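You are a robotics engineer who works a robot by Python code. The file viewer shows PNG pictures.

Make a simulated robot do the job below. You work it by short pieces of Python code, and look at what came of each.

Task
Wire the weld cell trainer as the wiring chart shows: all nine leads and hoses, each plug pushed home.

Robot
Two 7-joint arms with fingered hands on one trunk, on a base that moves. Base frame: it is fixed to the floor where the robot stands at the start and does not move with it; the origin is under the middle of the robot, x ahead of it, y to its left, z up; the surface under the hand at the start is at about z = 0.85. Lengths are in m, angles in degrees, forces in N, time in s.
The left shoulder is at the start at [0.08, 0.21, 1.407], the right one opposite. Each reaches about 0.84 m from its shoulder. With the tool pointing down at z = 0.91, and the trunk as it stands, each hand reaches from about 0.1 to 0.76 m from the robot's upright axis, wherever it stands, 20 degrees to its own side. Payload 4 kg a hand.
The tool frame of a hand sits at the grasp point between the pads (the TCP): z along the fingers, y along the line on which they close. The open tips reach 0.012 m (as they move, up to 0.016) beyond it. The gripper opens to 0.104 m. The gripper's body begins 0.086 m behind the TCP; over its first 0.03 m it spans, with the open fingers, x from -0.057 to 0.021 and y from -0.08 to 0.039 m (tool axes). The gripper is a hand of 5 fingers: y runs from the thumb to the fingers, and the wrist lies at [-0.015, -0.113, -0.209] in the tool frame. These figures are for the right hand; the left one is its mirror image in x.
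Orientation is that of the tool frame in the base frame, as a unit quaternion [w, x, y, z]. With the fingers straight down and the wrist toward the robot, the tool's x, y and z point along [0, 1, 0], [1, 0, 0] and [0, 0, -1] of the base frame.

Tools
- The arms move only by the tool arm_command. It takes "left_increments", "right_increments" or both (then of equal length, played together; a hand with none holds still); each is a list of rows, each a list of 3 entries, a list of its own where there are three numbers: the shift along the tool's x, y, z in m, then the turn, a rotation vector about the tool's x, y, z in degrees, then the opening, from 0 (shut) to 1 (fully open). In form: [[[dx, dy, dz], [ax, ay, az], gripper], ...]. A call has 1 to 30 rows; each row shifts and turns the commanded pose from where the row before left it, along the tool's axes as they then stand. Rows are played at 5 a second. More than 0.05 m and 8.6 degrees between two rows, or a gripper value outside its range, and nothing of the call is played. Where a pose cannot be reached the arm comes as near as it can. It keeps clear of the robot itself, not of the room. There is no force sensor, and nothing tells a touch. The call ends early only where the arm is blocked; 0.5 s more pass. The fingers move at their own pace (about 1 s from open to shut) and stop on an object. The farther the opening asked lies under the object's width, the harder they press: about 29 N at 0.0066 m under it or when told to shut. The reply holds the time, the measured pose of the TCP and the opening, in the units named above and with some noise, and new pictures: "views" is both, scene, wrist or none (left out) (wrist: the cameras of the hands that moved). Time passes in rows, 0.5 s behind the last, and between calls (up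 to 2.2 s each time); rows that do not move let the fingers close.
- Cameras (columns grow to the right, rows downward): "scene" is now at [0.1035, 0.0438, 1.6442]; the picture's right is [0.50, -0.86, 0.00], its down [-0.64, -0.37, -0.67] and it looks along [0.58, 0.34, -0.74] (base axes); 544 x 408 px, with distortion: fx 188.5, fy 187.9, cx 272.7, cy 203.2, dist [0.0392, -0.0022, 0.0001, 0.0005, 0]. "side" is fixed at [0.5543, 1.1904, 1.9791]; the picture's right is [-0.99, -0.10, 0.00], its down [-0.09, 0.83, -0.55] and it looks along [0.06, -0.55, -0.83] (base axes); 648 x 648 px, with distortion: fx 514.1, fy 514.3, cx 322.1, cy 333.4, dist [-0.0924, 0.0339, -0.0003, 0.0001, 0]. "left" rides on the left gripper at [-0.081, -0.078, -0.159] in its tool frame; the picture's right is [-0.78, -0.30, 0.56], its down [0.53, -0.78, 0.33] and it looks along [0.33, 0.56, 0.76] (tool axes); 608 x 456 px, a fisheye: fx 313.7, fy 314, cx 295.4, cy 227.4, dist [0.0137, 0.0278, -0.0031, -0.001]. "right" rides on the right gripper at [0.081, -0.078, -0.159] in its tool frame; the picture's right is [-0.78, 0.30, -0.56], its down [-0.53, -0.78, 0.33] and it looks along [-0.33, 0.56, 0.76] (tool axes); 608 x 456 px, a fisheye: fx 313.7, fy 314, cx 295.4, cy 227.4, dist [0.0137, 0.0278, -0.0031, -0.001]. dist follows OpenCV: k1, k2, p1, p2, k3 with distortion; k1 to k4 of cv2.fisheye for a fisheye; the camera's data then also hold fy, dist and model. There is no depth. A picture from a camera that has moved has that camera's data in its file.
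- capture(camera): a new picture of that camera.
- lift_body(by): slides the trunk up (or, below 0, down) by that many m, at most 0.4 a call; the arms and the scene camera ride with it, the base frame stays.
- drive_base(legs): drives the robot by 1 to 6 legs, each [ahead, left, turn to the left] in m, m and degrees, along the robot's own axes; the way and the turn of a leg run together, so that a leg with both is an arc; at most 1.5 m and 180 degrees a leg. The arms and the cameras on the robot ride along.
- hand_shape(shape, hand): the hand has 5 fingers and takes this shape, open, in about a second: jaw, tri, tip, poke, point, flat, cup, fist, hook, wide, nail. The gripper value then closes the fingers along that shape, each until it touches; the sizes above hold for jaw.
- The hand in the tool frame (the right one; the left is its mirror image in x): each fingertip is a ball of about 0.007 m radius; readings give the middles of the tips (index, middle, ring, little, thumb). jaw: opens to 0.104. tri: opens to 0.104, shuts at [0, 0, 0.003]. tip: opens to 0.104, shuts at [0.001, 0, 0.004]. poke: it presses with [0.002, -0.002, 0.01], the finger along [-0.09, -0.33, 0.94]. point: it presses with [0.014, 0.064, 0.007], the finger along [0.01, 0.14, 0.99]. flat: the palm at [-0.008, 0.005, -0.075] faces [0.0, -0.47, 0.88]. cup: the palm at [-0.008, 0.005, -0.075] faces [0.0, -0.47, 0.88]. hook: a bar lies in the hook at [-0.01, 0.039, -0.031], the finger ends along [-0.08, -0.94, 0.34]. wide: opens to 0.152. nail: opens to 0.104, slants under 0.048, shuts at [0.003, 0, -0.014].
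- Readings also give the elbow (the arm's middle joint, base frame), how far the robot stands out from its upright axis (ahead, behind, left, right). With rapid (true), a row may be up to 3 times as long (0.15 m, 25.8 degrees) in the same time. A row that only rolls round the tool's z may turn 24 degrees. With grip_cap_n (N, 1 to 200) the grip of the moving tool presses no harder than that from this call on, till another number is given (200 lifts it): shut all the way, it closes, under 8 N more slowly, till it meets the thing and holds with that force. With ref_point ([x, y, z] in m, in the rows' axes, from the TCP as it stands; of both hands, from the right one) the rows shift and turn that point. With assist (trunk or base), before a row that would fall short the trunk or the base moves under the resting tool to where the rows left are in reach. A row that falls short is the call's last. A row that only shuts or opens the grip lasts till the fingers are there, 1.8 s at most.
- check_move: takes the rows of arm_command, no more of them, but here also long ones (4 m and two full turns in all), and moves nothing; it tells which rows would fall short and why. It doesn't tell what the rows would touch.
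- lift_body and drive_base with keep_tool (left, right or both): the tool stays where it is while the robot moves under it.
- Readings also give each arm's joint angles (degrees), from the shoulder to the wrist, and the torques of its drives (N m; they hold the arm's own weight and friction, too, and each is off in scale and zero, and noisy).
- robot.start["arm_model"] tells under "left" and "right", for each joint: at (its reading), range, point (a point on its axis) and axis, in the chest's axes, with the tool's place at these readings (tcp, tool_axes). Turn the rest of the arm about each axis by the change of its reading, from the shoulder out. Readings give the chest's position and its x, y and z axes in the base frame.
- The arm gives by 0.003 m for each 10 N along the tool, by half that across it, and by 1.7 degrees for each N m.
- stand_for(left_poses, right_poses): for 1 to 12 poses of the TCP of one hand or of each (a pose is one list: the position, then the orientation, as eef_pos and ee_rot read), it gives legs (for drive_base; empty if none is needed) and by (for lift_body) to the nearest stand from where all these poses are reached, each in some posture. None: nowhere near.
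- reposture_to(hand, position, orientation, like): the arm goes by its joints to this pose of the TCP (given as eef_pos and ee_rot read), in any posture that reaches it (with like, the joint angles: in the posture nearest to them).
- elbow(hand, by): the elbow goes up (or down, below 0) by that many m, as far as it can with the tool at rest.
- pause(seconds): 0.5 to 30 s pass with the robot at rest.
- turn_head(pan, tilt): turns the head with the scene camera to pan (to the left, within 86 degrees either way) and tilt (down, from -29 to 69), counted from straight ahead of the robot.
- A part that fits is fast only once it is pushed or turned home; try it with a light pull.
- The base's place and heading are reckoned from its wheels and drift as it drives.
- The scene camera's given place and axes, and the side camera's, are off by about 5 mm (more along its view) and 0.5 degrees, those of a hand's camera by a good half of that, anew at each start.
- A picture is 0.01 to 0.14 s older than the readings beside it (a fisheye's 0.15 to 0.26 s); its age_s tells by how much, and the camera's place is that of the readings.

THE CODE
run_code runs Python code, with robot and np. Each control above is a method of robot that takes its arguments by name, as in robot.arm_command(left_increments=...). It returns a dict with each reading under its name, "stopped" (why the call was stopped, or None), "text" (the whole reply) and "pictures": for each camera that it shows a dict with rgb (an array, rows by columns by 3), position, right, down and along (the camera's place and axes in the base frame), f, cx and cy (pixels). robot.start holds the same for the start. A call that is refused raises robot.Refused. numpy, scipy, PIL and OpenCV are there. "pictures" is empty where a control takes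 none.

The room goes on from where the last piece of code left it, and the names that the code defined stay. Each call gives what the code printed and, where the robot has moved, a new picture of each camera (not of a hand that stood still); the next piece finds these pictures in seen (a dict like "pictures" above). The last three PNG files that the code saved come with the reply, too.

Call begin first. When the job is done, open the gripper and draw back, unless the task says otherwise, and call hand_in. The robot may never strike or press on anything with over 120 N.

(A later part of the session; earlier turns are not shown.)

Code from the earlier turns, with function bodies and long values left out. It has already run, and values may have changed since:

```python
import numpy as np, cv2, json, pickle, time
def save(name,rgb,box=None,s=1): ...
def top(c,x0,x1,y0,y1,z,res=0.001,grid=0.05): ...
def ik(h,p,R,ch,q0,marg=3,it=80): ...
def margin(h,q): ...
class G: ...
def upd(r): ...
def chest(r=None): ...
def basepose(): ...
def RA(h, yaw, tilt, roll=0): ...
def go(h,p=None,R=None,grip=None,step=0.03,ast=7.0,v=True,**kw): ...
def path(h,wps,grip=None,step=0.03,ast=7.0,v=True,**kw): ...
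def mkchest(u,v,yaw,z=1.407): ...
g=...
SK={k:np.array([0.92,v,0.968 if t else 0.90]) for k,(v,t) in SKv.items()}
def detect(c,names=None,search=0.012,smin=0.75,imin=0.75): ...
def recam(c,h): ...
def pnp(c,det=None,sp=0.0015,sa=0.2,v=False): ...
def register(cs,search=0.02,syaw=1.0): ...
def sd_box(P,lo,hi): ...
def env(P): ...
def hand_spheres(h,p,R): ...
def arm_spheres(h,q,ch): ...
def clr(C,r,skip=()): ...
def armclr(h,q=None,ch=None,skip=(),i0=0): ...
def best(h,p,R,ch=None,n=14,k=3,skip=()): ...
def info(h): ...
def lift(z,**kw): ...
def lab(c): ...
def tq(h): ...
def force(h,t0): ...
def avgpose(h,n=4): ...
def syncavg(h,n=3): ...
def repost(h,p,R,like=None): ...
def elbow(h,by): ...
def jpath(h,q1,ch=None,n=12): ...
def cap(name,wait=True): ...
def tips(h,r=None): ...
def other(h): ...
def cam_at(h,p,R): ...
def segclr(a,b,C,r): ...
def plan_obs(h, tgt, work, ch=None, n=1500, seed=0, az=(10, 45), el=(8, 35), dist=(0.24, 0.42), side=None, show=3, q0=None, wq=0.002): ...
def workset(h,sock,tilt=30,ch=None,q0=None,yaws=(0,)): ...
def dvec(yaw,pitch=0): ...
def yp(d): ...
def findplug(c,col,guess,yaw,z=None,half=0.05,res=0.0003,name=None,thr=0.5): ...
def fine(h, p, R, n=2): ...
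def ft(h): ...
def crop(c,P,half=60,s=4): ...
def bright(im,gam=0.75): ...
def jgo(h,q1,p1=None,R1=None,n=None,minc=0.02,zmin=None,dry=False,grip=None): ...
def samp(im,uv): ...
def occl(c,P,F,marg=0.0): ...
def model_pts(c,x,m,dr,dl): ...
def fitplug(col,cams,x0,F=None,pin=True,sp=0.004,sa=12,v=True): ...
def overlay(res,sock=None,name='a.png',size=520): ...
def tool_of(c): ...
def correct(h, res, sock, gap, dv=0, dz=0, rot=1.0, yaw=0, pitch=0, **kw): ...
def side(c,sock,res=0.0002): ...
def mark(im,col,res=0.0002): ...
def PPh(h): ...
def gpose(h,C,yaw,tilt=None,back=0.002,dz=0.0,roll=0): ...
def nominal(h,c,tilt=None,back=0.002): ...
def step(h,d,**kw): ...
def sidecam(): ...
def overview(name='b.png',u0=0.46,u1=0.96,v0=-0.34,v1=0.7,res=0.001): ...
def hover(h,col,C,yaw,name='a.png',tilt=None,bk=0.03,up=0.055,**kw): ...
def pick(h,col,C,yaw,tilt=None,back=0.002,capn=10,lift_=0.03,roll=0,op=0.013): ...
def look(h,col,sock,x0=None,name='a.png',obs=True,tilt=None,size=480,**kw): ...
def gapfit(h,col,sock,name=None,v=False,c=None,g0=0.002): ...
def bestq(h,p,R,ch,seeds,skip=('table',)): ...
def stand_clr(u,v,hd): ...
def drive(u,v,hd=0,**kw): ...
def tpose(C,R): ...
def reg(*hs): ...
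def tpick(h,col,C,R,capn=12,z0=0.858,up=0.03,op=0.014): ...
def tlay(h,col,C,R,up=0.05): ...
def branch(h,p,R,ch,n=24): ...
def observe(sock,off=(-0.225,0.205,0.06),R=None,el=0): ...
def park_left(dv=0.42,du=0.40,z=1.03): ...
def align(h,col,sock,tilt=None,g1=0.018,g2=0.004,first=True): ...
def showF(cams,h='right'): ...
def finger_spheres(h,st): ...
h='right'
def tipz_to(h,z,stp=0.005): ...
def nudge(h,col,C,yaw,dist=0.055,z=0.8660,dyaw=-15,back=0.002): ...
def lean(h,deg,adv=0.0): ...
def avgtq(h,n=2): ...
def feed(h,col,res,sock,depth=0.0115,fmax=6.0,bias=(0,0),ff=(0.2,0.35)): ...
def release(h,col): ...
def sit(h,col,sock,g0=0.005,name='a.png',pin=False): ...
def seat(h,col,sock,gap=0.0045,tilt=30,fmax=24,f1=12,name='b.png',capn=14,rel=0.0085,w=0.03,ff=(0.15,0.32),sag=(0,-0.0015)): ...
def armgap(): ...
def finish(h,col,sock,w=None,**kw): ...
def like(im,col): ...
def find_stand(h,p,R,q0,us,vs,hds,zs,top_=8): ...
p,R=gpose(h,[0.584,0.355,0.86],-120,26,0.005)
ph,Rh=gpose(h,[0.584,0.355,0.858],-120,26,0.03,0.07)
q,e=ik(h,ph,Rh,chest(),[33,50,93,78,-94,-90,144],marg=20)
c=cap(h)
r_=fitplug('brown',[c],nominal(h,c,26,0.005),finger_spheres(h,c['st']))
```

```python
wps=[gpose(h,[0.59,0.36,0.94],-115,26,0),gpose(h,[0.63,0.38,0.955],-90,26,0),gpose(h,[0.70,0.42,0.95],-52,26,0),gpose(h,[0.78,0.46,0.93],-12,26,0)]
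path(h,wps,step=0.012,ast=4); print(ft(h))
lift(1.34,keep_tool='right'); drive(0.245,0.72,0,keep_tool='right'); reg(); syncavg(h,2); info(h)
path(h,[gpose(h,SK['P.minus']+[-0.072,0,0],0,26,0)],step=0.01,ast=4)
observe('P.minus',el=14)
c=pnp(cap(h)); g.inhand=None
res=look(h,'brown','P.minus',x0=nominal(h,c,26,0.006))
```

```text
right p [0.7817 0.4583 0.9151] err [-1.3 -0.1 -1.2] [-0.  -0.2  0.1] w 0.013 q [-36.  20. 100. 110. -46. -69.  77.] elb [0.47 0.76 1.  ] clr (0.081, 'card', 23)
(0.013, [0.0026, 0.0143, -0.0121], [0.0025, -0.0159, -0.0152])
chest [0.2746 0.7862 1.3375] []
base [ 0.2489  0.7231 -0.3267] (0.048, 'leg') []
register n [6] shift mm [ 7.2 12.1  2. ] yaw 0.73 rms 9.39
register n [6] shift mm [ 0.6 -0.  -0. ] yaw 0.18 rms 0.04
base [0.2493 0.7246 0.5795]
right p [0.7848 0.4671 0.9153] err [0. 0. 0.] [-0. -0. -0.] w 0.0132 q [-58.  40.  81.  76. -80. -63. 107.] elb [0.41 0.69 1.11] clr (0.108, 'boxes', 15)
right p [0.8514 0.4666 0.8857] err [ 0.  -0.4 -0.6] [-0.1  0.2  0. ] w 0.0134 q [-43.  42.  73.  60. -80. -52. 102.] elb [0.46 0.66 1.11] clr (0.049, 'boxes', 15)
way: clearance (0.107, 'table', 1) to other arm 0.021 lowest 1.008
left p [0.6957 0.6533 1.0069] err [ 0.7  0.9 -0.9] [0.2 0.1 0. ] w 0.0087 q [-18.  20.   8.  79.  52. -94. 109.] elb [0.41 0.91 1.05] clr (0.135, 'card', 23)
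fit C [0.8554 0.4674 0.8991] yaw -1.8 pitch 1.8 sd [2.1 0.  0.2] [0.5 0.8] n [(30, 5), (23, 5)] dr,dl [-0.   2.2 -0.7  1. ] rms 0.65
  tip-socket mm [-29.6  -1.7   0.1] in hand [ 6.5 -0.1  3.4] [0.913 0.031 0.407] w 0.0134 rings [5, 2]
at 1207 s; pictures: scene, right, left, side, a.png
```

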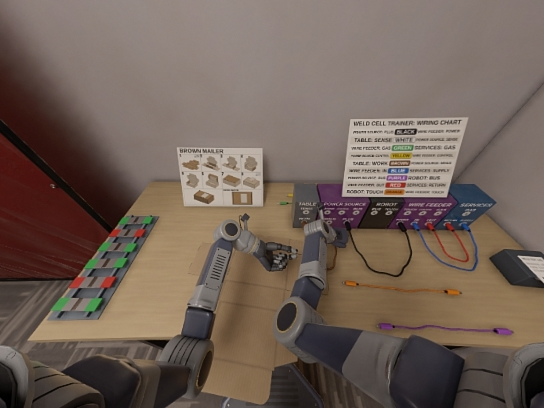

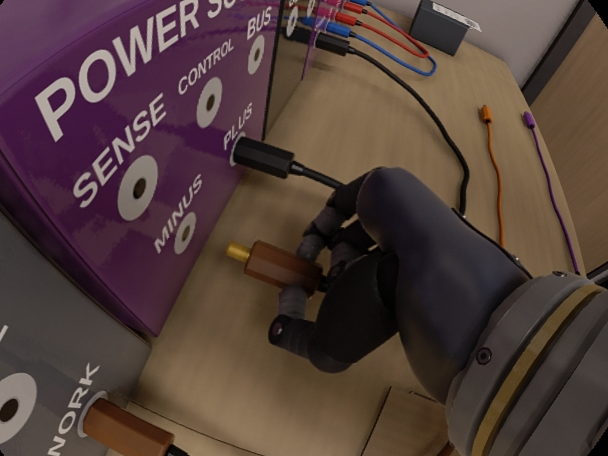

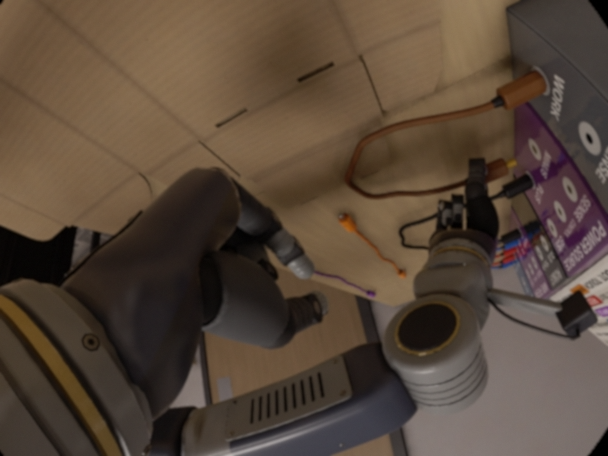

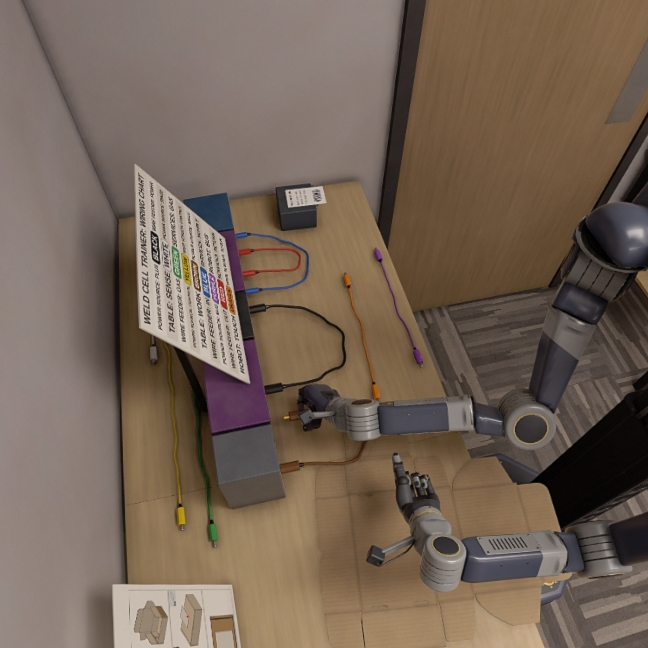

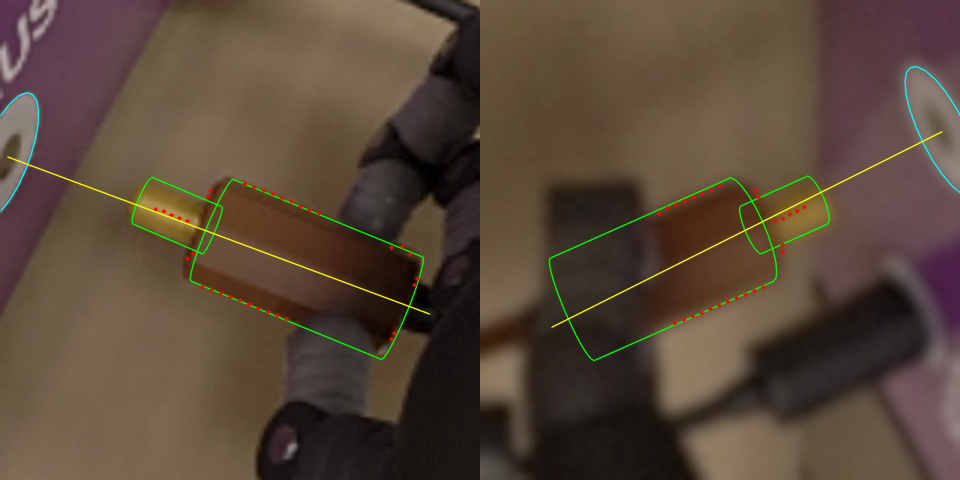

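```python
elbow(h,-0.04); print(armgap())
res=look(h,'brown','P.minus',name=None)
correct(h,res,'P.minus',0.014,rot=0.9,v=False); res=look(h,'brown','P.minus',name='a.png'); info(h)
if abs(res['x'][3])<3 and abs(res['x'][4])<3.5:
    d=feed(h,'brown',res,'P.minus')
    res2=look(h,'brown','P.minus',name='b.png',pin=False); info(h)
```

```text
right p [0.851  0.4649 0.8864] err [-0.4 -2.1  0.1] [-0.1  0.2  0. ] w 0.0134 q [-33.  32.  45.  61. -62. -63. 106.] elb [0.44 0.6  1.08] clr (0.049, 'boxes', 15)
(0.023, (np.int64(33), np.int64(14)))
fit C [0.8559 0.4672 0.9005] yaw -1.0 pitch 1.5 sd [1.9 0.  0.2] [0.3 0.5] n [(29, 5), (23, 5)] dr,dl [-0.   1.6 -0.4  1.2] rms 0.41
  tip-socket mm [-29.1  -1.5   1.4] in hand [ 7.5 -0.1  2.5] [0.912 0.018 0.41 ] w 0.0134 rings [4, 2]
correct: turn 1.7 shift [14.8  0.8 -0.5]
fit C [0.8734 0.4678 0.8986] yaw 2.2 pitch 3.9 sd [0.2 0.1 0.2] [0.5 0.6] n [(30, 5), (24, 5)] dr,dl [-0.1  1.1 -0.3  0.2] rms 0.36
  tip-socket mm [-11.7   1.2   0.9] in hand [8.7 0.4 4.1] [ 0.935 -0.022  0.355] w 0.0134 rings [3, 2]
right p [0.8668 0.465  0.886 ] err [ 0.7 -2.8  0.2] [ 0.  -0.1  0. ] w 0.0134 q [-30.  35.  44.  56. -64. -62. 106.] elb [0.46 0.61 1.09] clr (0.033, 'boxes', 15)
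at 1210 s; pictures: scene, right, side, a.png
```

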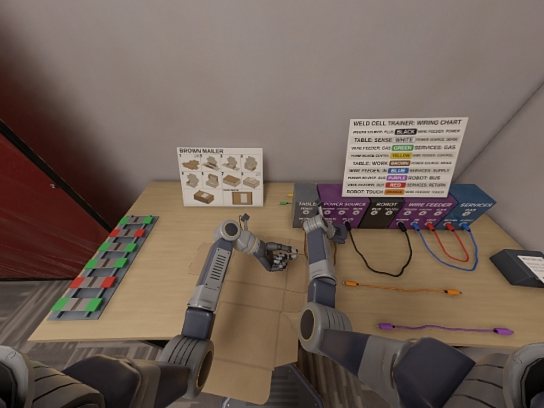

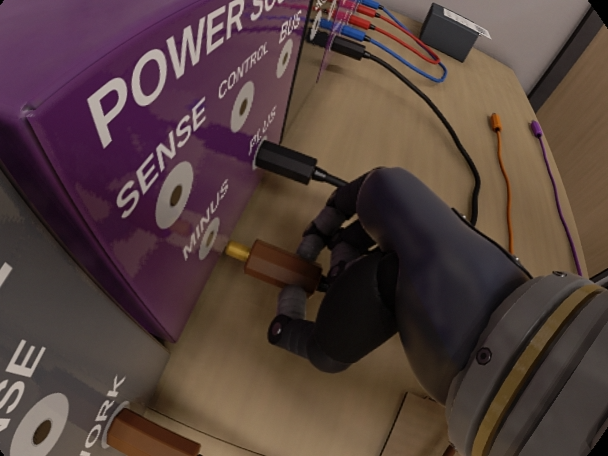

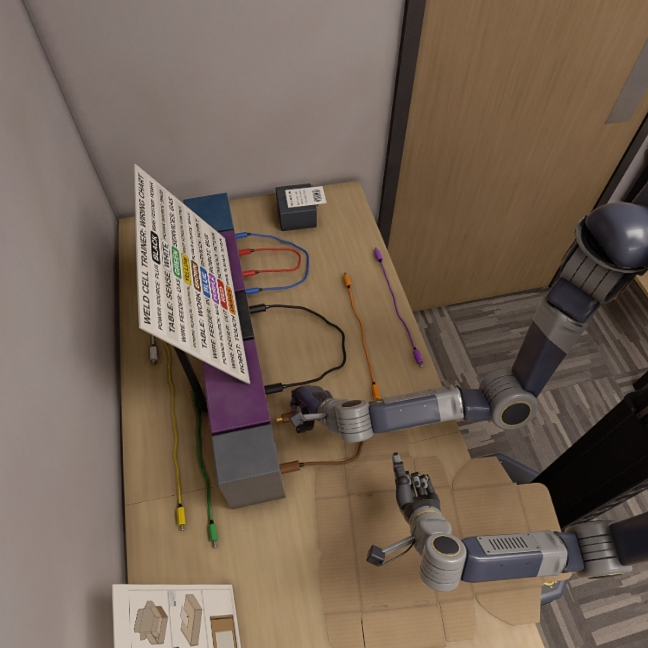

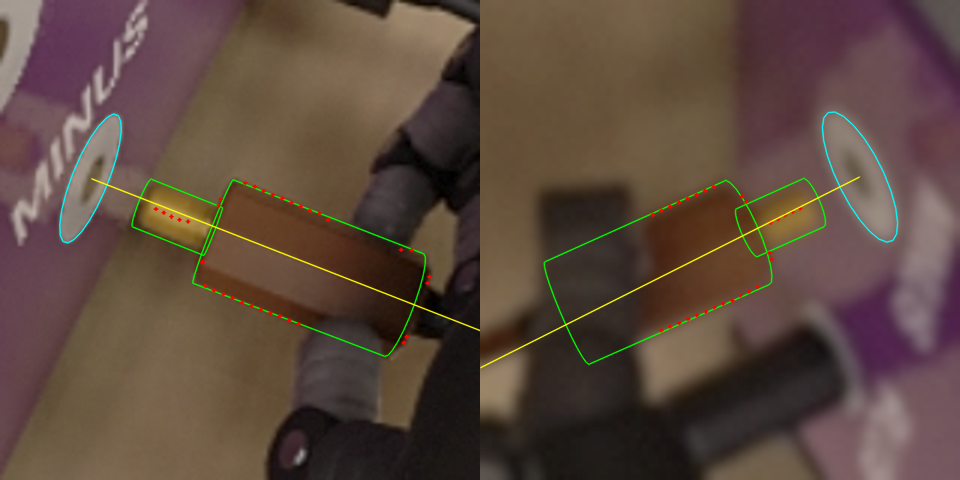

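```python
correct(h,res,'P.minus',0.011,rot=0.55,v=False); res=look(h,'brown','P.minus',name='a.png')
if abs(res['x'][3])<3.5 and abs(res['x'][4])<4:
    d=feed(h,'brown',res,'P.minus')
    res2=look(h,'brown','P.minus',name='b.png',pin=False); info(h)
```

```text
correct: turn 2.4 shift [ 0.1 -0.3  0.6]
fit C [0.8735 0.4673 0.8994] yaw 1.3 pitch 1.8 sd [0.2 0.1 0.2] [0.4 0.6] n [(29, 5), (24, 5)] dr,dl [-0.   1.1 -0.4  0.2] rms 0.34
  tip-socket mm [-11.6   0.1   0.5] in hand [8.7 0.4 4. ] [ 0.934 -0.024  0.356] w 0.0134 rings [3, 2]
feed [(-6.5, 0.2, 0.9, 0.0), (-4.0, -0.3, -0.9, 0.0), (-3.4, 0.5, 0.5, 0.0), (-1.0, 0.3, -0.1, 0.0), (0.8, -0.1, 0.3, -0.0), (3.0, 0.5, -0.5, 0.7), (4.6, 0.4, 0.8, 1.4), (5.0, 0.9, -0.0, 2.2), (5.6, 0.7, -0.9, 2.7), (8.3, 1.4, 1.5, 0.9), (8.5, -0.7, -0.1, 3.8), (9.0, 1.0, 0.2, 4.9), (10.1, -0.7, 1.4, 5.3), (10.7, 0.3, 1.6, 5.7), (12.3, -0.4, 2.4, 7.7)] 0.0133
fit C [0.8954 0.4678 0.9009] yaw 1.0 pitch -1.6 sd [0.2 0.1 0.2] [0.7 1.1] n [(30, 0), (22, 0)] dr,dl [-0.1  1.7 -0.1  0.1] rms 0.44
  tip-socket mm [10.4  0.5 -0.1] in hand [6.3 0.3 3.7] [ 0.912 -0.025  0.409] w 0.0133 rings [1, 3]
right p [0.8905 0.4651 0.889 ] err [-6.9 -4.1 -0.5] [-0.  -0.  -0.2] w 0.0133 q [-24.  43.  42.  45. -68. -63. 108.] elb [0.5  0.61 1.11] clr (0.014, 'boxes', 15)
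at 1229 s; pictures: scene, right, side, a.png, b.png
```

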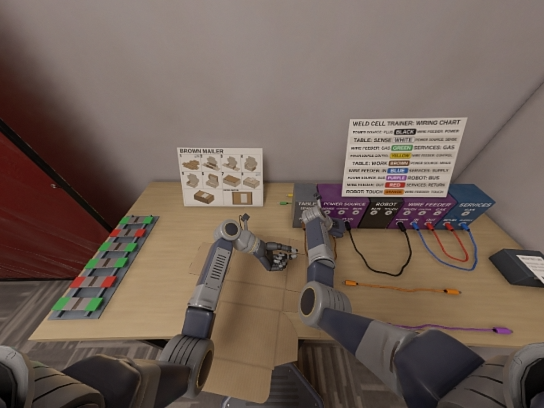

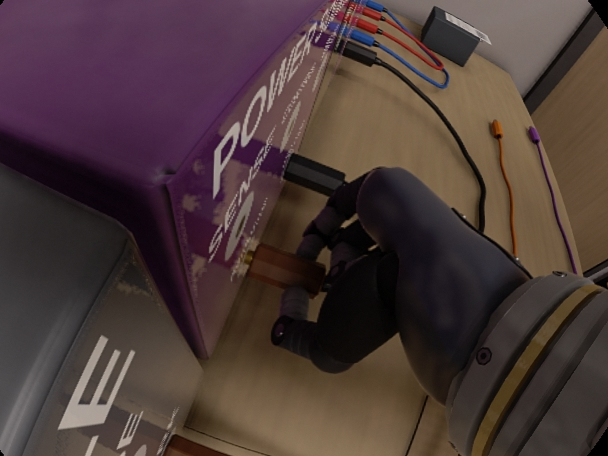

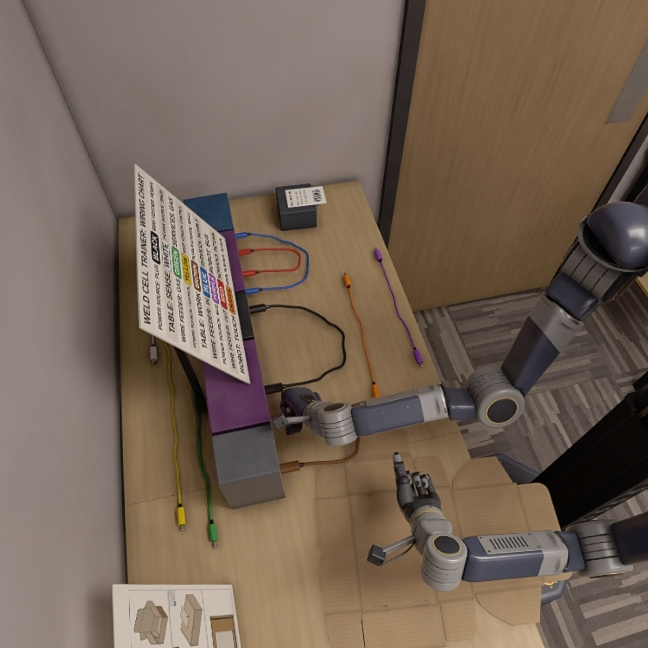

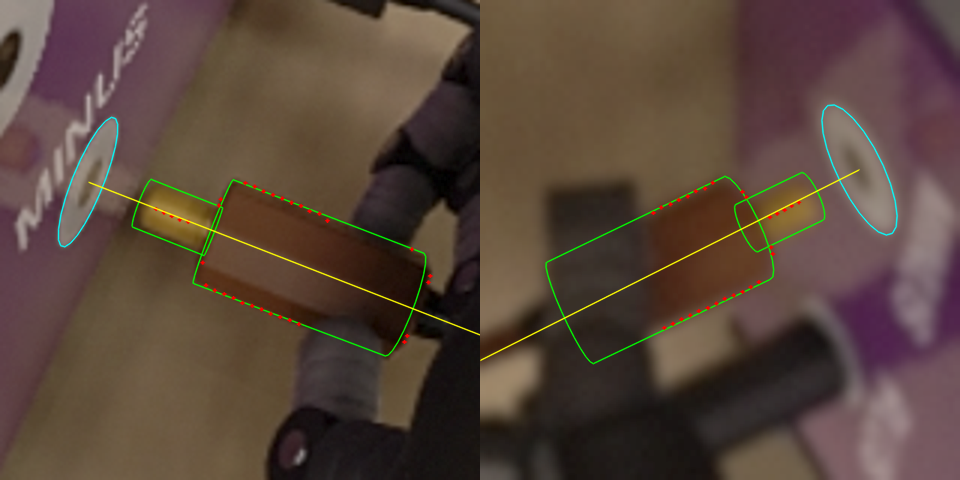

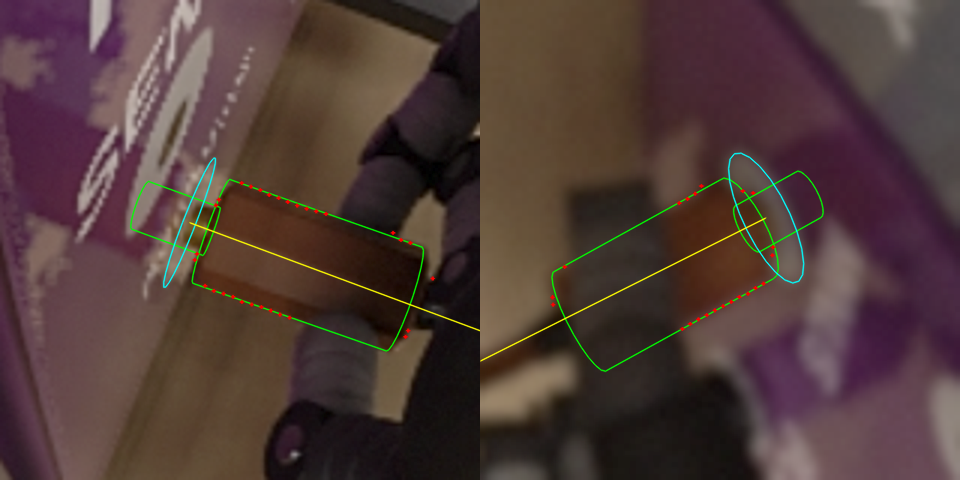

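```python
finish(h,'brown','P.minus')
```

```text
fit C [0.8947 0.4665 0.8982] yaw 2.2 pitch 1.8 sd [0.2 0.1 0.1] [0.4 0.6] n [(46, 0), (39, 0)] dr,dl [ 0.   1.2 -0.2  0.9] rms 0.33
  front [-5.3 -0.8 -1.1] tail [-45.2  -2.3  -2.4]
push dp [ 0.6 -1.2 -0.6] cmd [6.  0.7 1.4] F [3.8 1.  4.2] gap 5.3
push dp [ 1.1 -0.   0.3] cmd [8. 1. 2.] F [7.5 1.  4.6] gap 5.4
push dp [ 6.6 -0.4  1.2] cmd [10.   1.3  2.7] F [5.6 2.  4.4] gap 0.8
push dp [ 6.8 -0.9  1. ] cmd [12.   1.3  2.8] F [8. 2. 3.] gap 0.5
push dp [ 7.6 -1.7  0.4] cmd [14.   1.4  2.9] F [10.1  2.5  3.9] gap 0.3
end dp [ 7.7 -1.9  0.5] cmd [16.   1.4  2.9] F [10.7  2.5  6.5] gap 0.2 w 0.0025 0.0039
gap pushed 0.2 after 0.5
at 1254 s; pictures: scene, right, side, a.png, b.png
```

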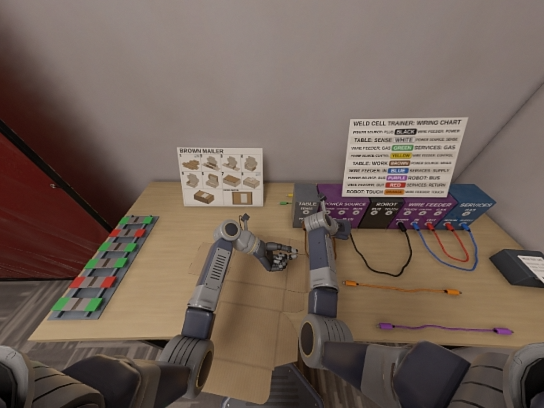

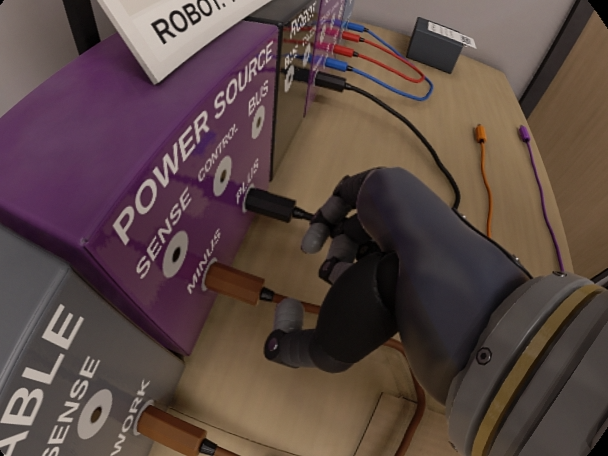

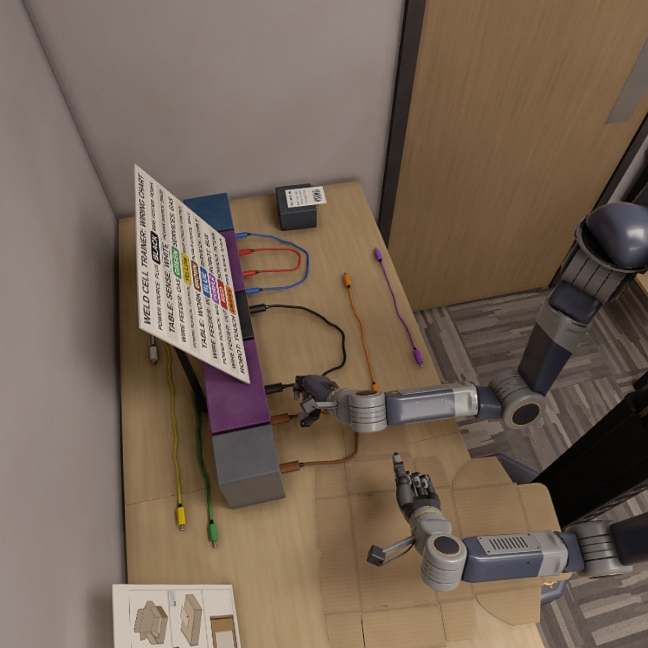

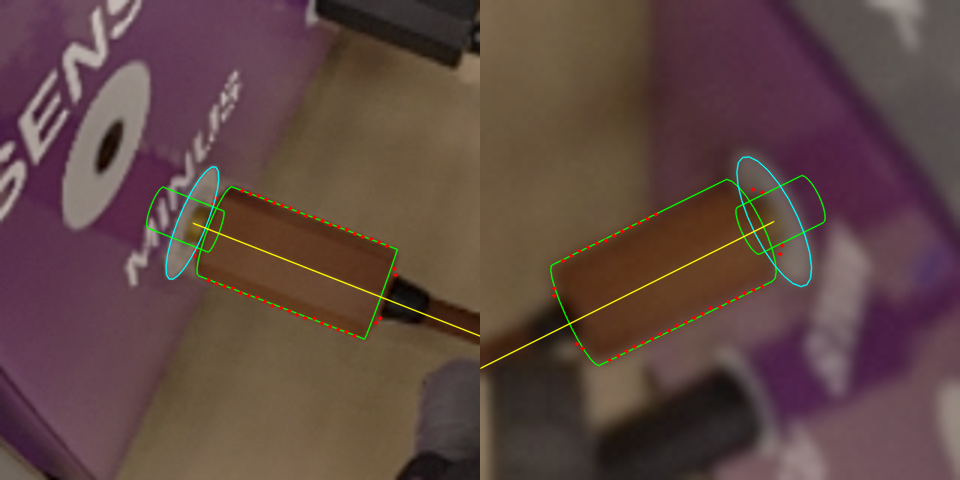

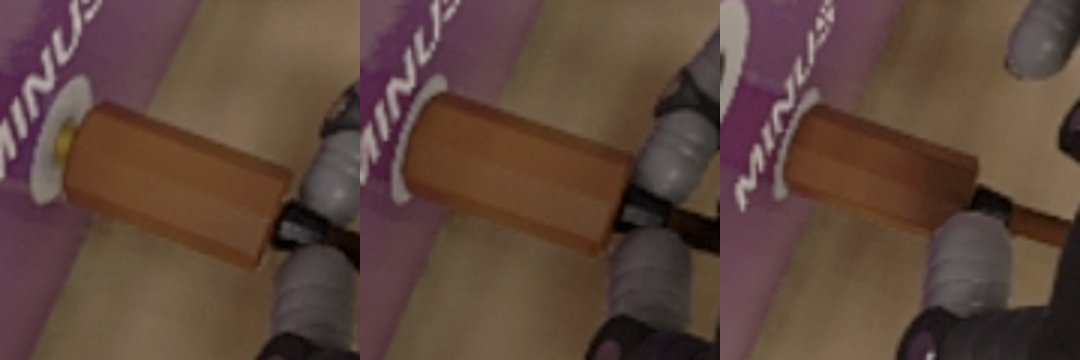

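```python
go(h,g.cmd[h][0]+[-0.04,0,0.08],v=False); park_left(dv=0.30,du=0.38,z=1.12); go(h,[0.72,0.56,1.12],RA(h,30,15),v=False)
c=sidecam(); save('b.png',top(c,0.95,1.28,0.2,0.9,0.858,0.0008))
def fetch_opts(C,yaws,tilts,rolls,stands,z=0.858,k=8):
    out=[]
    for yw in yaws:
      for tl in tilts:
        for rl in rolls:
            R=RA(h,yw,tl,rl); p,_=tpose([*C,z],R); Cs,rs=hand_spheres(h,p,R); hc=clr(Cs,rs,skip=('table',)); ht=(Cs[:,2]-rs).min()-0.851
            if hc[0]<0.008 or ht<0.004: continue
            for (bu,bv,hd,cz) in stands:
                ch=mkchest(bu,bv,hd,cz)
                for q0 in ([40,70,0,30,0,-30,0],[30,70,-60,30,60,-30,0]):
                    q,e=ik(h,p,R,ch,q0,marg=8,it=50)
                    if e<1e-3:
                        ac=armclr(h,q,ch,('table',),14); out.append((min(ac[0],hc[0]),yw,tl,rl,(bu,bv,hd,cz),q.round(0),hc,ac,round(ht,3)))
    out.sort(key=lambda o:-(min(o[0],0.03)+0.0006*min(o[5][3],35)))
    for o in out[:k]: print(o)
    return out
st=[(0.292,0.775,50,1.22),(0.292,0.775,50,1.16),(0.30,0.80,60,1.20)]
print([stand_clr(*s[:3]) for s in st])
o=fetch_opts((1.083,0.672),[90],[-10,-15,-22],[0,-8,8],st,k=5)
print('yellow'); o2=fetch_opts((1.147,0.622),[90,105],[-15,-22,-30,-38],[0,-10,10],st)
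```

```text
way: clearance (0.134, 'card', 23) to other arm 0.112 lowest 1.032
left p [0.6273 1.0321 1.1192] err [ 1.1  3.7 -0.8] [ 0.1 -0.  -0.1] w 0.0087 q [  26.   19.    4.  132.   14. -115.    3.] elb [0.4  0.97 1.05] clr (0.133, 'card', 23)
[(0.043, 'card'), (0.043, 'card'), (0.006, 'card')]
(0.035, 90, -22, 0, (0.292, 0.775, 50, 1.22), array([ 48.,  40.,  -5.,  62., -21., -67.,   1.]), (0.035, 'boxes', 11), (0.042, 'boxes', 14), np.float64(0.019))
(0.035, 90, -22, 0, (0.292, 0.775, 50, 1.16), array([ 48.,  44.,  -5.,  67., -19., -76.,  -2.]), (0.035, 'boxes', 11), (0.042, 'boxes', 14), np.float64(0.019))
(0.035, 90, -22, 0, (0.3, 0.8, 60, 1.2), array([ 63.,  38.,   0.,  70., -17., -69., -10.]), (0.035, 'boxes', 11), (0.042, 'boxes', 14), np.float64(0.019))
(0.031, 90, -22, -8, (0.292, 0.775, 50, 1.22), array([ 47.,  34.,  -4.,  68., -24., -59.,   5.]), (0.031, 'boxes', 11), (0.04, 'boxes', 14), np.float64(0.014))
(0.031, 90, -22, -8, (0.292, 0.775, 50, 1.16), array([ 47.,  38.,  -4.,  74., -22., -69.,   1.]), (0.031, 'boxes', 11), (0.031, 'card', 23), np.float64(0.014))
yellow
(0.019, 105, -38, 10, (0.292, 0.775, 50, 1.22), array([ 52.,  55., -14.,  35., -18., -56., -16.]), (0.019, 'boxes', 14), (0.019, 'boxes', 14), np.float64(0.009))
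(0.019, 105, -38, 10, (0.292, 0.775, 50, 1.16), array([ 53.,  58., -14.,  42., -15., -65., -21.]), (0.019, 'boxes', 14), (0.019, 'boxes', 14), np.float64(0.009))
(0.019, 105, -38, 10, (0.3, 0.8, 60, 1.2), array([ 69.,  52., -10.,  45., -15., -59., -28.]), (0.019, 'boxes', 14), (0.019, 'boxes', 14), np.float64(0.009))
(0.016, 90, -30, 0, (0.292, 0.775, 50, 1.22), array([ 51.,  54.,  -8.,  37., -26., -55.,   4.]), (0.016, 'sign', 15), (0.016, 'sign', 15), np.float64(0.018))
(0.016, 90, -30, 0, (0.292, 0.775, 50, 1.16), array([ 51.,  56.,  -8.,  44., -23., -64.,  -1.]), (0.016, 'sign', 15), (0.016, 'sign', 15), np.float64(0.018))
(0.016, 90, -30, 0, (0.3, 0.8, 60, 1.2), array([ 67.,  50.,  -4.,  47., -22., -57.,  -8.]), (0.016, 'sign', 15), (0.016, 'sign', 15), np.float64(0.018))
(0.015, 90, -30, -10, (0.292, 0.775, 50, 1.22), array([ 51.,  45.,  -6.,  47., -32., -49.,  10.]), (0.015, 'boxes', 13), (0.017, 'boxes', 14), np.float64(0.011))
(0.015, 90, -30, -10, (0.292, 0.775, 50, 1.16), array([ 51.,  48.,  -7.,  54., -28., -57.,   3.]), (0.015, 'boxes', 13), (0.017, 'boxes', 14), np.float64(0.011))
at 1261 s; pictures: scene, right, left, side, b.png
```

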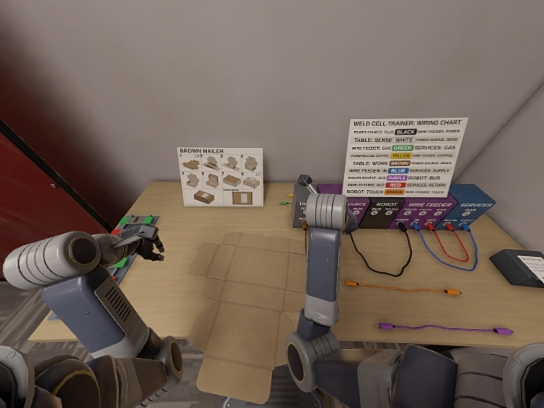

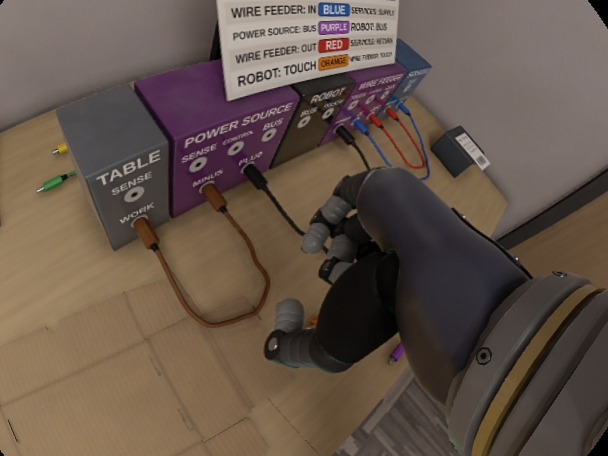

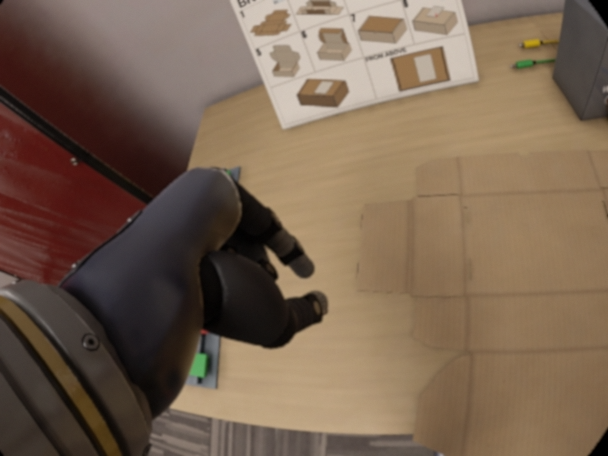

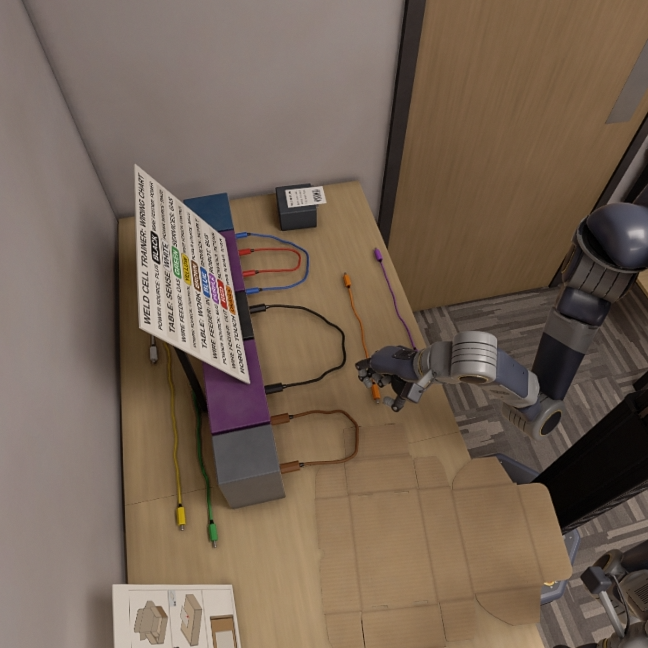

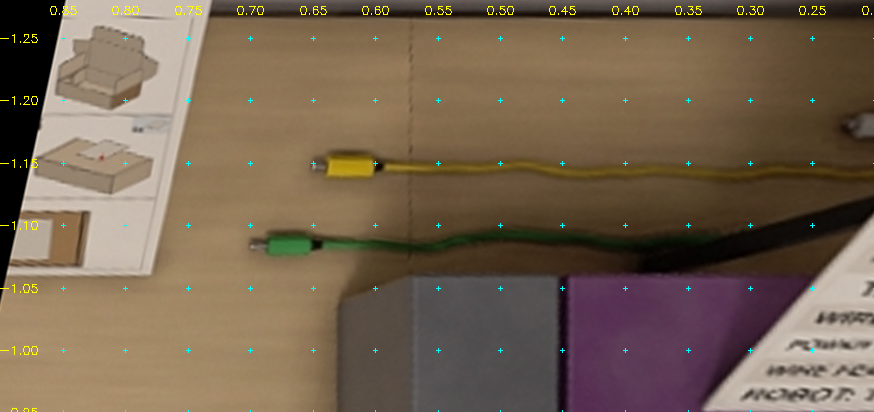

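```python
def fetch_opts(h,C,yaws,tilts,rolls,stands,q0s,z=0.858,k=8):
    out=[]
    for yw in yaws:
      for tl in tilts:
        for rl in rolls:
            R=RA(h,yw,tl,rl); p,_=tpose([*C,z],R); Cs,rs=hand_spheres(h,p,R); hc=clr(Cs,rs,skip=('table',)); ht=(Cs[:,2]-rs).min()-0.851
            if hc[0]<0.008 or ht<0.002: continue
            for (bu,bv,hd,cz) in stands:
                ch=mkchest(bu,bv,hd,cz)
                for q0 in q0s:
                    q,e=ik(h,p,R,ch,q0,marg=8,it=50)
                    if e<1e-3:
                        ac=armclr(h,q,ch,('table',),14); out.append((min(ac[0],hc[0]),yw,tl,rl,(bu,bv,hd,cz),q.round(0),hc,ac,round(float(ht),3)))
    out.sort(key=lambda o:-(min(o[0],0.035)+0.0006*min(o[5][3],35)))
    for o in out[:k]: print(o)
    return out
st=[(0.28,0.74,-40,1.22),(0.285,0.76,-50,1.20),(0.27,0.70,-50,1.20)]
print([stand_clr(*s[:3]) for s in st])
o=fetch_opts('left',(1.083,0.672),[-90],[5,12,20],[0],st,[[-45,50,0,40,20,-50,0]],k=4)
print('yellow'); o2=fetch_opts('left',(1.147,0.622),[-90,-80],[20,26,32,38],[0,-10,10],st,[[-45,50,0,40,20,-50,0]])
```

```text
[(0.037, 'leg'), (0.027, 'card'), (0.031, 'leg')]
yellow
(0.032, -80, 32, -10, (0.285, 0.76, -50, 1.2), array([ 33.,  65.,  34.,  22.,  -9., -50.,  19.]), (0.032, 'boxes', 15), (0.032, 'boxes', 15), 0.015)
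(0.029, -80, 38, -10, (0.285, 0.76, -50, 1.2), array([ 33.,  63.,  37.,  25.,  -2., -49.,  15.]), (0.029, 'sign', 13), (0.031, 'boxes', 15), 0.007)
(0.032, -80, 32, -10, (0.27, 0.7, -50, 1.2), array([ 41.,  68.,  36.,  16.,  -7., -50.,  12.]), (0.032, 'boxes', 15), (0.032, 'boxes', 15), 0.015)
(0.029, -80, 38, -10, (0.27, 0.7, -50, 1.2), array([ 41.,  66.,  38.,  18.,  -1., -50.,   8.]), (0.029, 'sign', 13), (0.031, 'boxes', 15), 0.007)
(0.019, -80, 26, -10, (0.285, 0.76, -50, 1.2), array([ 33.,  68.,  31.,  18., -15., -50.,  23.]), (0.019, 'boxes', 14), (0.019, 'boxes', 14), 0.017)
(0.019, -80, 26, -10, (0.27, 0.7, -50, 1.2), array([ 40.,  71.,  33.,  13., -13., -50.,  16.]), (0.019, 'boxes', 14), (0.019, 'boxes', 14), 0.017)
(0.011, -90, 38, 0, (0.285, 0.76, -50, 1.2), array([ 34.,  60.,  38.,  26.,  10., -47.,  -6.]), (0.011, 'boxes', 15), (0.011, 'boxes', 15), 0.01)
(0.011, -90, 38, 0, (0.27, 0.7, -50, 1.2), array([ 43.,  64.,  39.,  19.,  11., -48., -14.]), (0.011, 'boxes', 15), (0.011, 'boxes', 15), 0.01)
at 1261 s; pictures: none, as the robot has not moved
```

```python
st=[(0.292,0.775,50,1.20)]
o2=fetch_opts('right',(1.147,0.627),[85,92,100,110],[-26,-30,-34,-38,-42],[-6,0,6,12],st,[[50,55,-10,37,-20,-55,0]],k=6)
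upd(robot.hand_shape(shape='tip',hand='right')); g.grip['right']=1.0; syncavg(h,2)
go(h,[0.62,0.50,1.14],RA(h,35,5),grip=0.3,v=False)
drive(0.235,0.775,50); reg(); info(h)
```

```text
(0.027, 100, -38, 0, (0.292, 0.775, 50, 1.2), array([ 53.,  50., -14.,  46., -24., -55.,  -6.]), (0.027, 'boxes', 14), (0.027, 'boxes', 14), 0.015)
(0.027, 110, -42, 12, (0.292, 0.775, 50, 1.2), array([ 52.,  54., -15.,  40., -18., -58., -24.]), (0.027, 'boxes', 14), (0.027, 'boxes', 14), 0.007)
(0.025, 100, -38, 6, (0.292, 0.775, 50, 1.2), array([ 51.,  55., -13.,  39., -22., -59.,  -9.]), (0.025, 'sign', 15), (0.025, 'sign', 15), 0.012)
(0.024, 100, -42, -6, (0.292, 0.775, 50, 1.2), array([ 53.,  45., -16.,  50., -31., -51.,   1.]), (0.024, 'sign', 15), (0.024, 'sign', 15), 0.01)
(0.023, 100, -38, -6, (0.292, 0.775, 50, 1.2), array([ 54.,  45., -14.,  51., -26., -51.,  -2.]), (0.023, 'boxes', 13), (0.023, 'boxes', 14), 0.012)
(0.023, 100, -42, 0, (0.292, 0.775, 50, 1.2), array([ 52.,  49., -16.,  45., -28., -55.,  -3.]), (0.023, 'sign', 15), (0.023, 'sign', 15), 0.013)
base [ 0.2336  0.7698 52.2795] (0.044, 'leg') []
Traceback (most recent call last):
  File "code152", line 5, in <module>
    drive(0.235,0.775,50); reg(); info(h)
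                           ~~~^^
ValueError: need at least one array to concatenate
at 1269 s; pictures: scene, right, left, side
```

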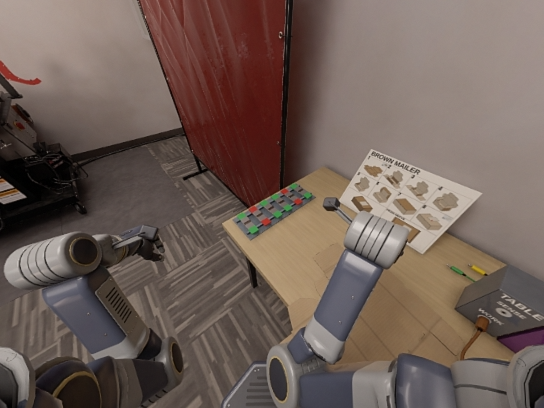

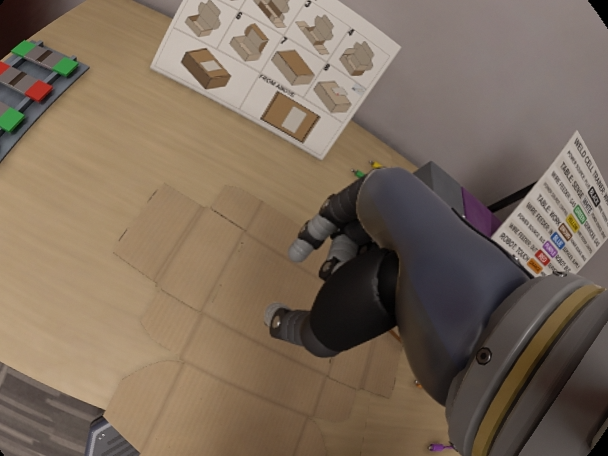

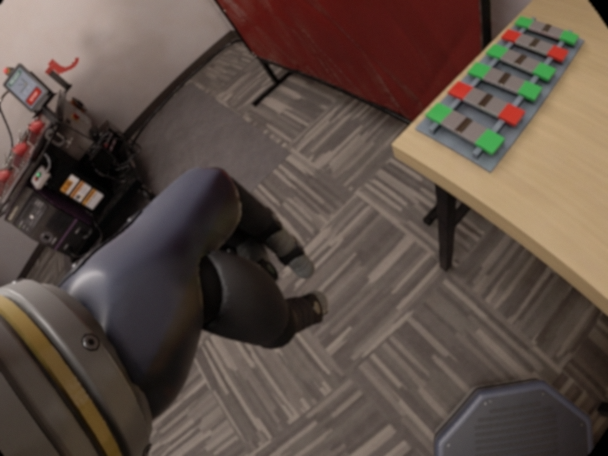

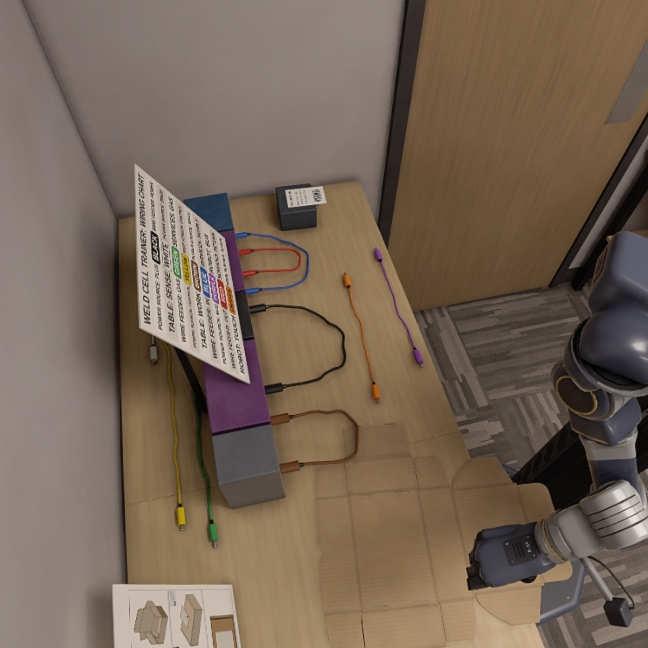

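```python
src='''
def reg(*hs):
    hs=hs or ('right',)
    cs=[cap(x) for x in hs]
    n=sum(len(detect(c,search=0.03)) for c in cs)
    if n<2: print('reg: only',n,'rings'); return False
    register(cs,search=0.03); register([recam(c,c['h']) for c in cs]); print('base',basepose()); return True
'''
open('lib31.py','w').write(src); exec(src)
go(h,[0.74,0.50,1.00],RA(h,85,10)); reg()
drive(0.292,0.775,basepose()[2]); reg(); syncavg(h,2); info(h)
```

```text
right hand would fall short: row 4, 5, 6, 7, 8, 9, 10, 11, 12, 13, 14, 15, 16 (row 4: the arm would meet the robot's body; short by 0.029 m and 0.0 degrees; another posture of the arm reaches the last pose; with assist the robot looks for a place from which the rows are in reach)
right fingertips at the last pose, as now bent (base frame): [[0.55, 0.736, 0.995], [0.53, 0.711, 1.043], [0.532, 0.693, 1.049], [0.534, 0.682, 1.054], [0.507, 0.722, 0.996]]
Traceback (most recent call last):
  File "code153", line 10, in <module>
    go(h,[0.74,0.50,1.00],RA(h,85,10)); reg()
    ~~^^^^^^^^^^^^^^^^^^^^^^^^^^^^^^^^
RuntimeError: not in reach
at 1269 s; pictures: scene, side
```

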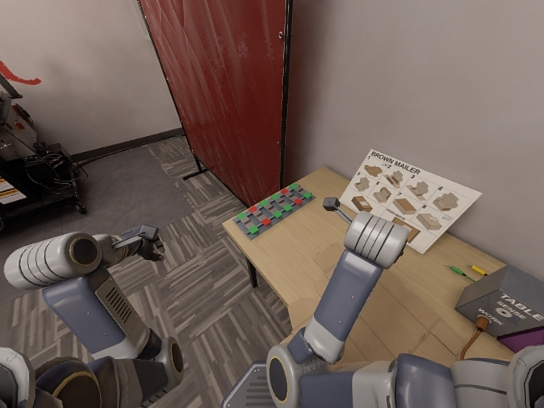

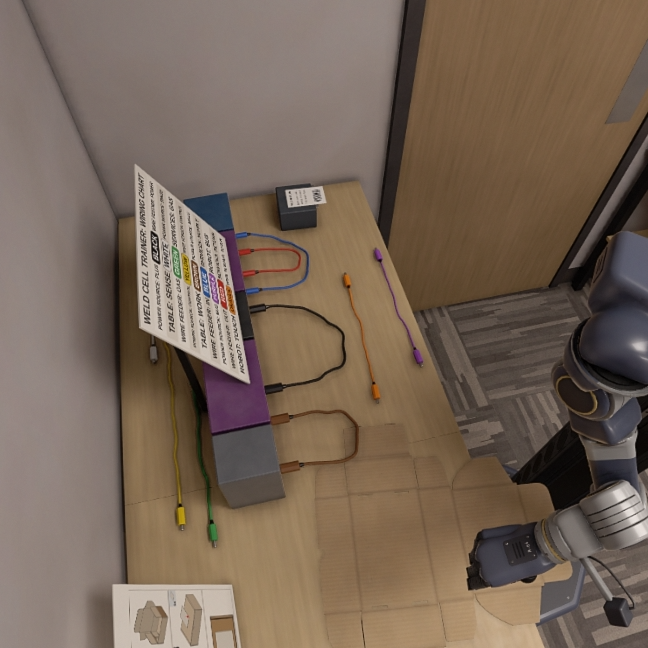

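```python
info(h)
go(h,[0.76,0.86,1.04],RA(h,80,5)); go(h,[0.79,0.55,0.98],RA(h,75,10)); reg()
drive(0.292,0.775,basepose()[2]); reg(); syncavg(h,2); info(h)
```

```text
right p [0.6402 0.9246 1.1389] err [-0.2 -0.2  0.2] [ 0.1  0.1 -0.1] w 0.0341 q [ -63.   38.   52.  133.  -67. -108.   18.] elb [0.36 0.86 1.1 ] clr (0.179, 'card', 23)
right p [0.7581 0.859  1.0412] err [-1.9 -1.   1.2] [0.1 0.1 0.2] w 0.0341 q [-52.  29.  82. 123. -38. -85.  14.] elb [0.39 0.84 1.08] clr (0.158, 'card', 23)
right p [0.788  0.5501 0.9813] err [-2.   0.1  1.3] [-0.1 -0.  -0.1] w 0.0341 q [-33. -13. 118. 108.  28. -79.  -8.] elb [0.43 0.65 1.05] clr (0.13, 'card', 23)
register n [2] shift mm [-14.3 -17.2  -0.7] yaw -1.04 rms 0.35
register n [7] shift mm [-1.6 -0.3 -1.4] yaw -0.59 rms 0.07
base [ 0.2327  0.7717 50.5513]
base [ 0.2939  0.7841 50.3513] (0.042, 'card') []
reg: only 1 rings
right p [0.8404 0.5401 0.9794] err [0. 0. 0.] [ 0. -0. -0.] w 0.034 q [-34. -13. 118. 108.  28. -79.  -8.] elb [0.48 0.65 1.04] clr (0.112, 'boxes', 12)
at 1278 s; pictures: scene, right, left, side
```

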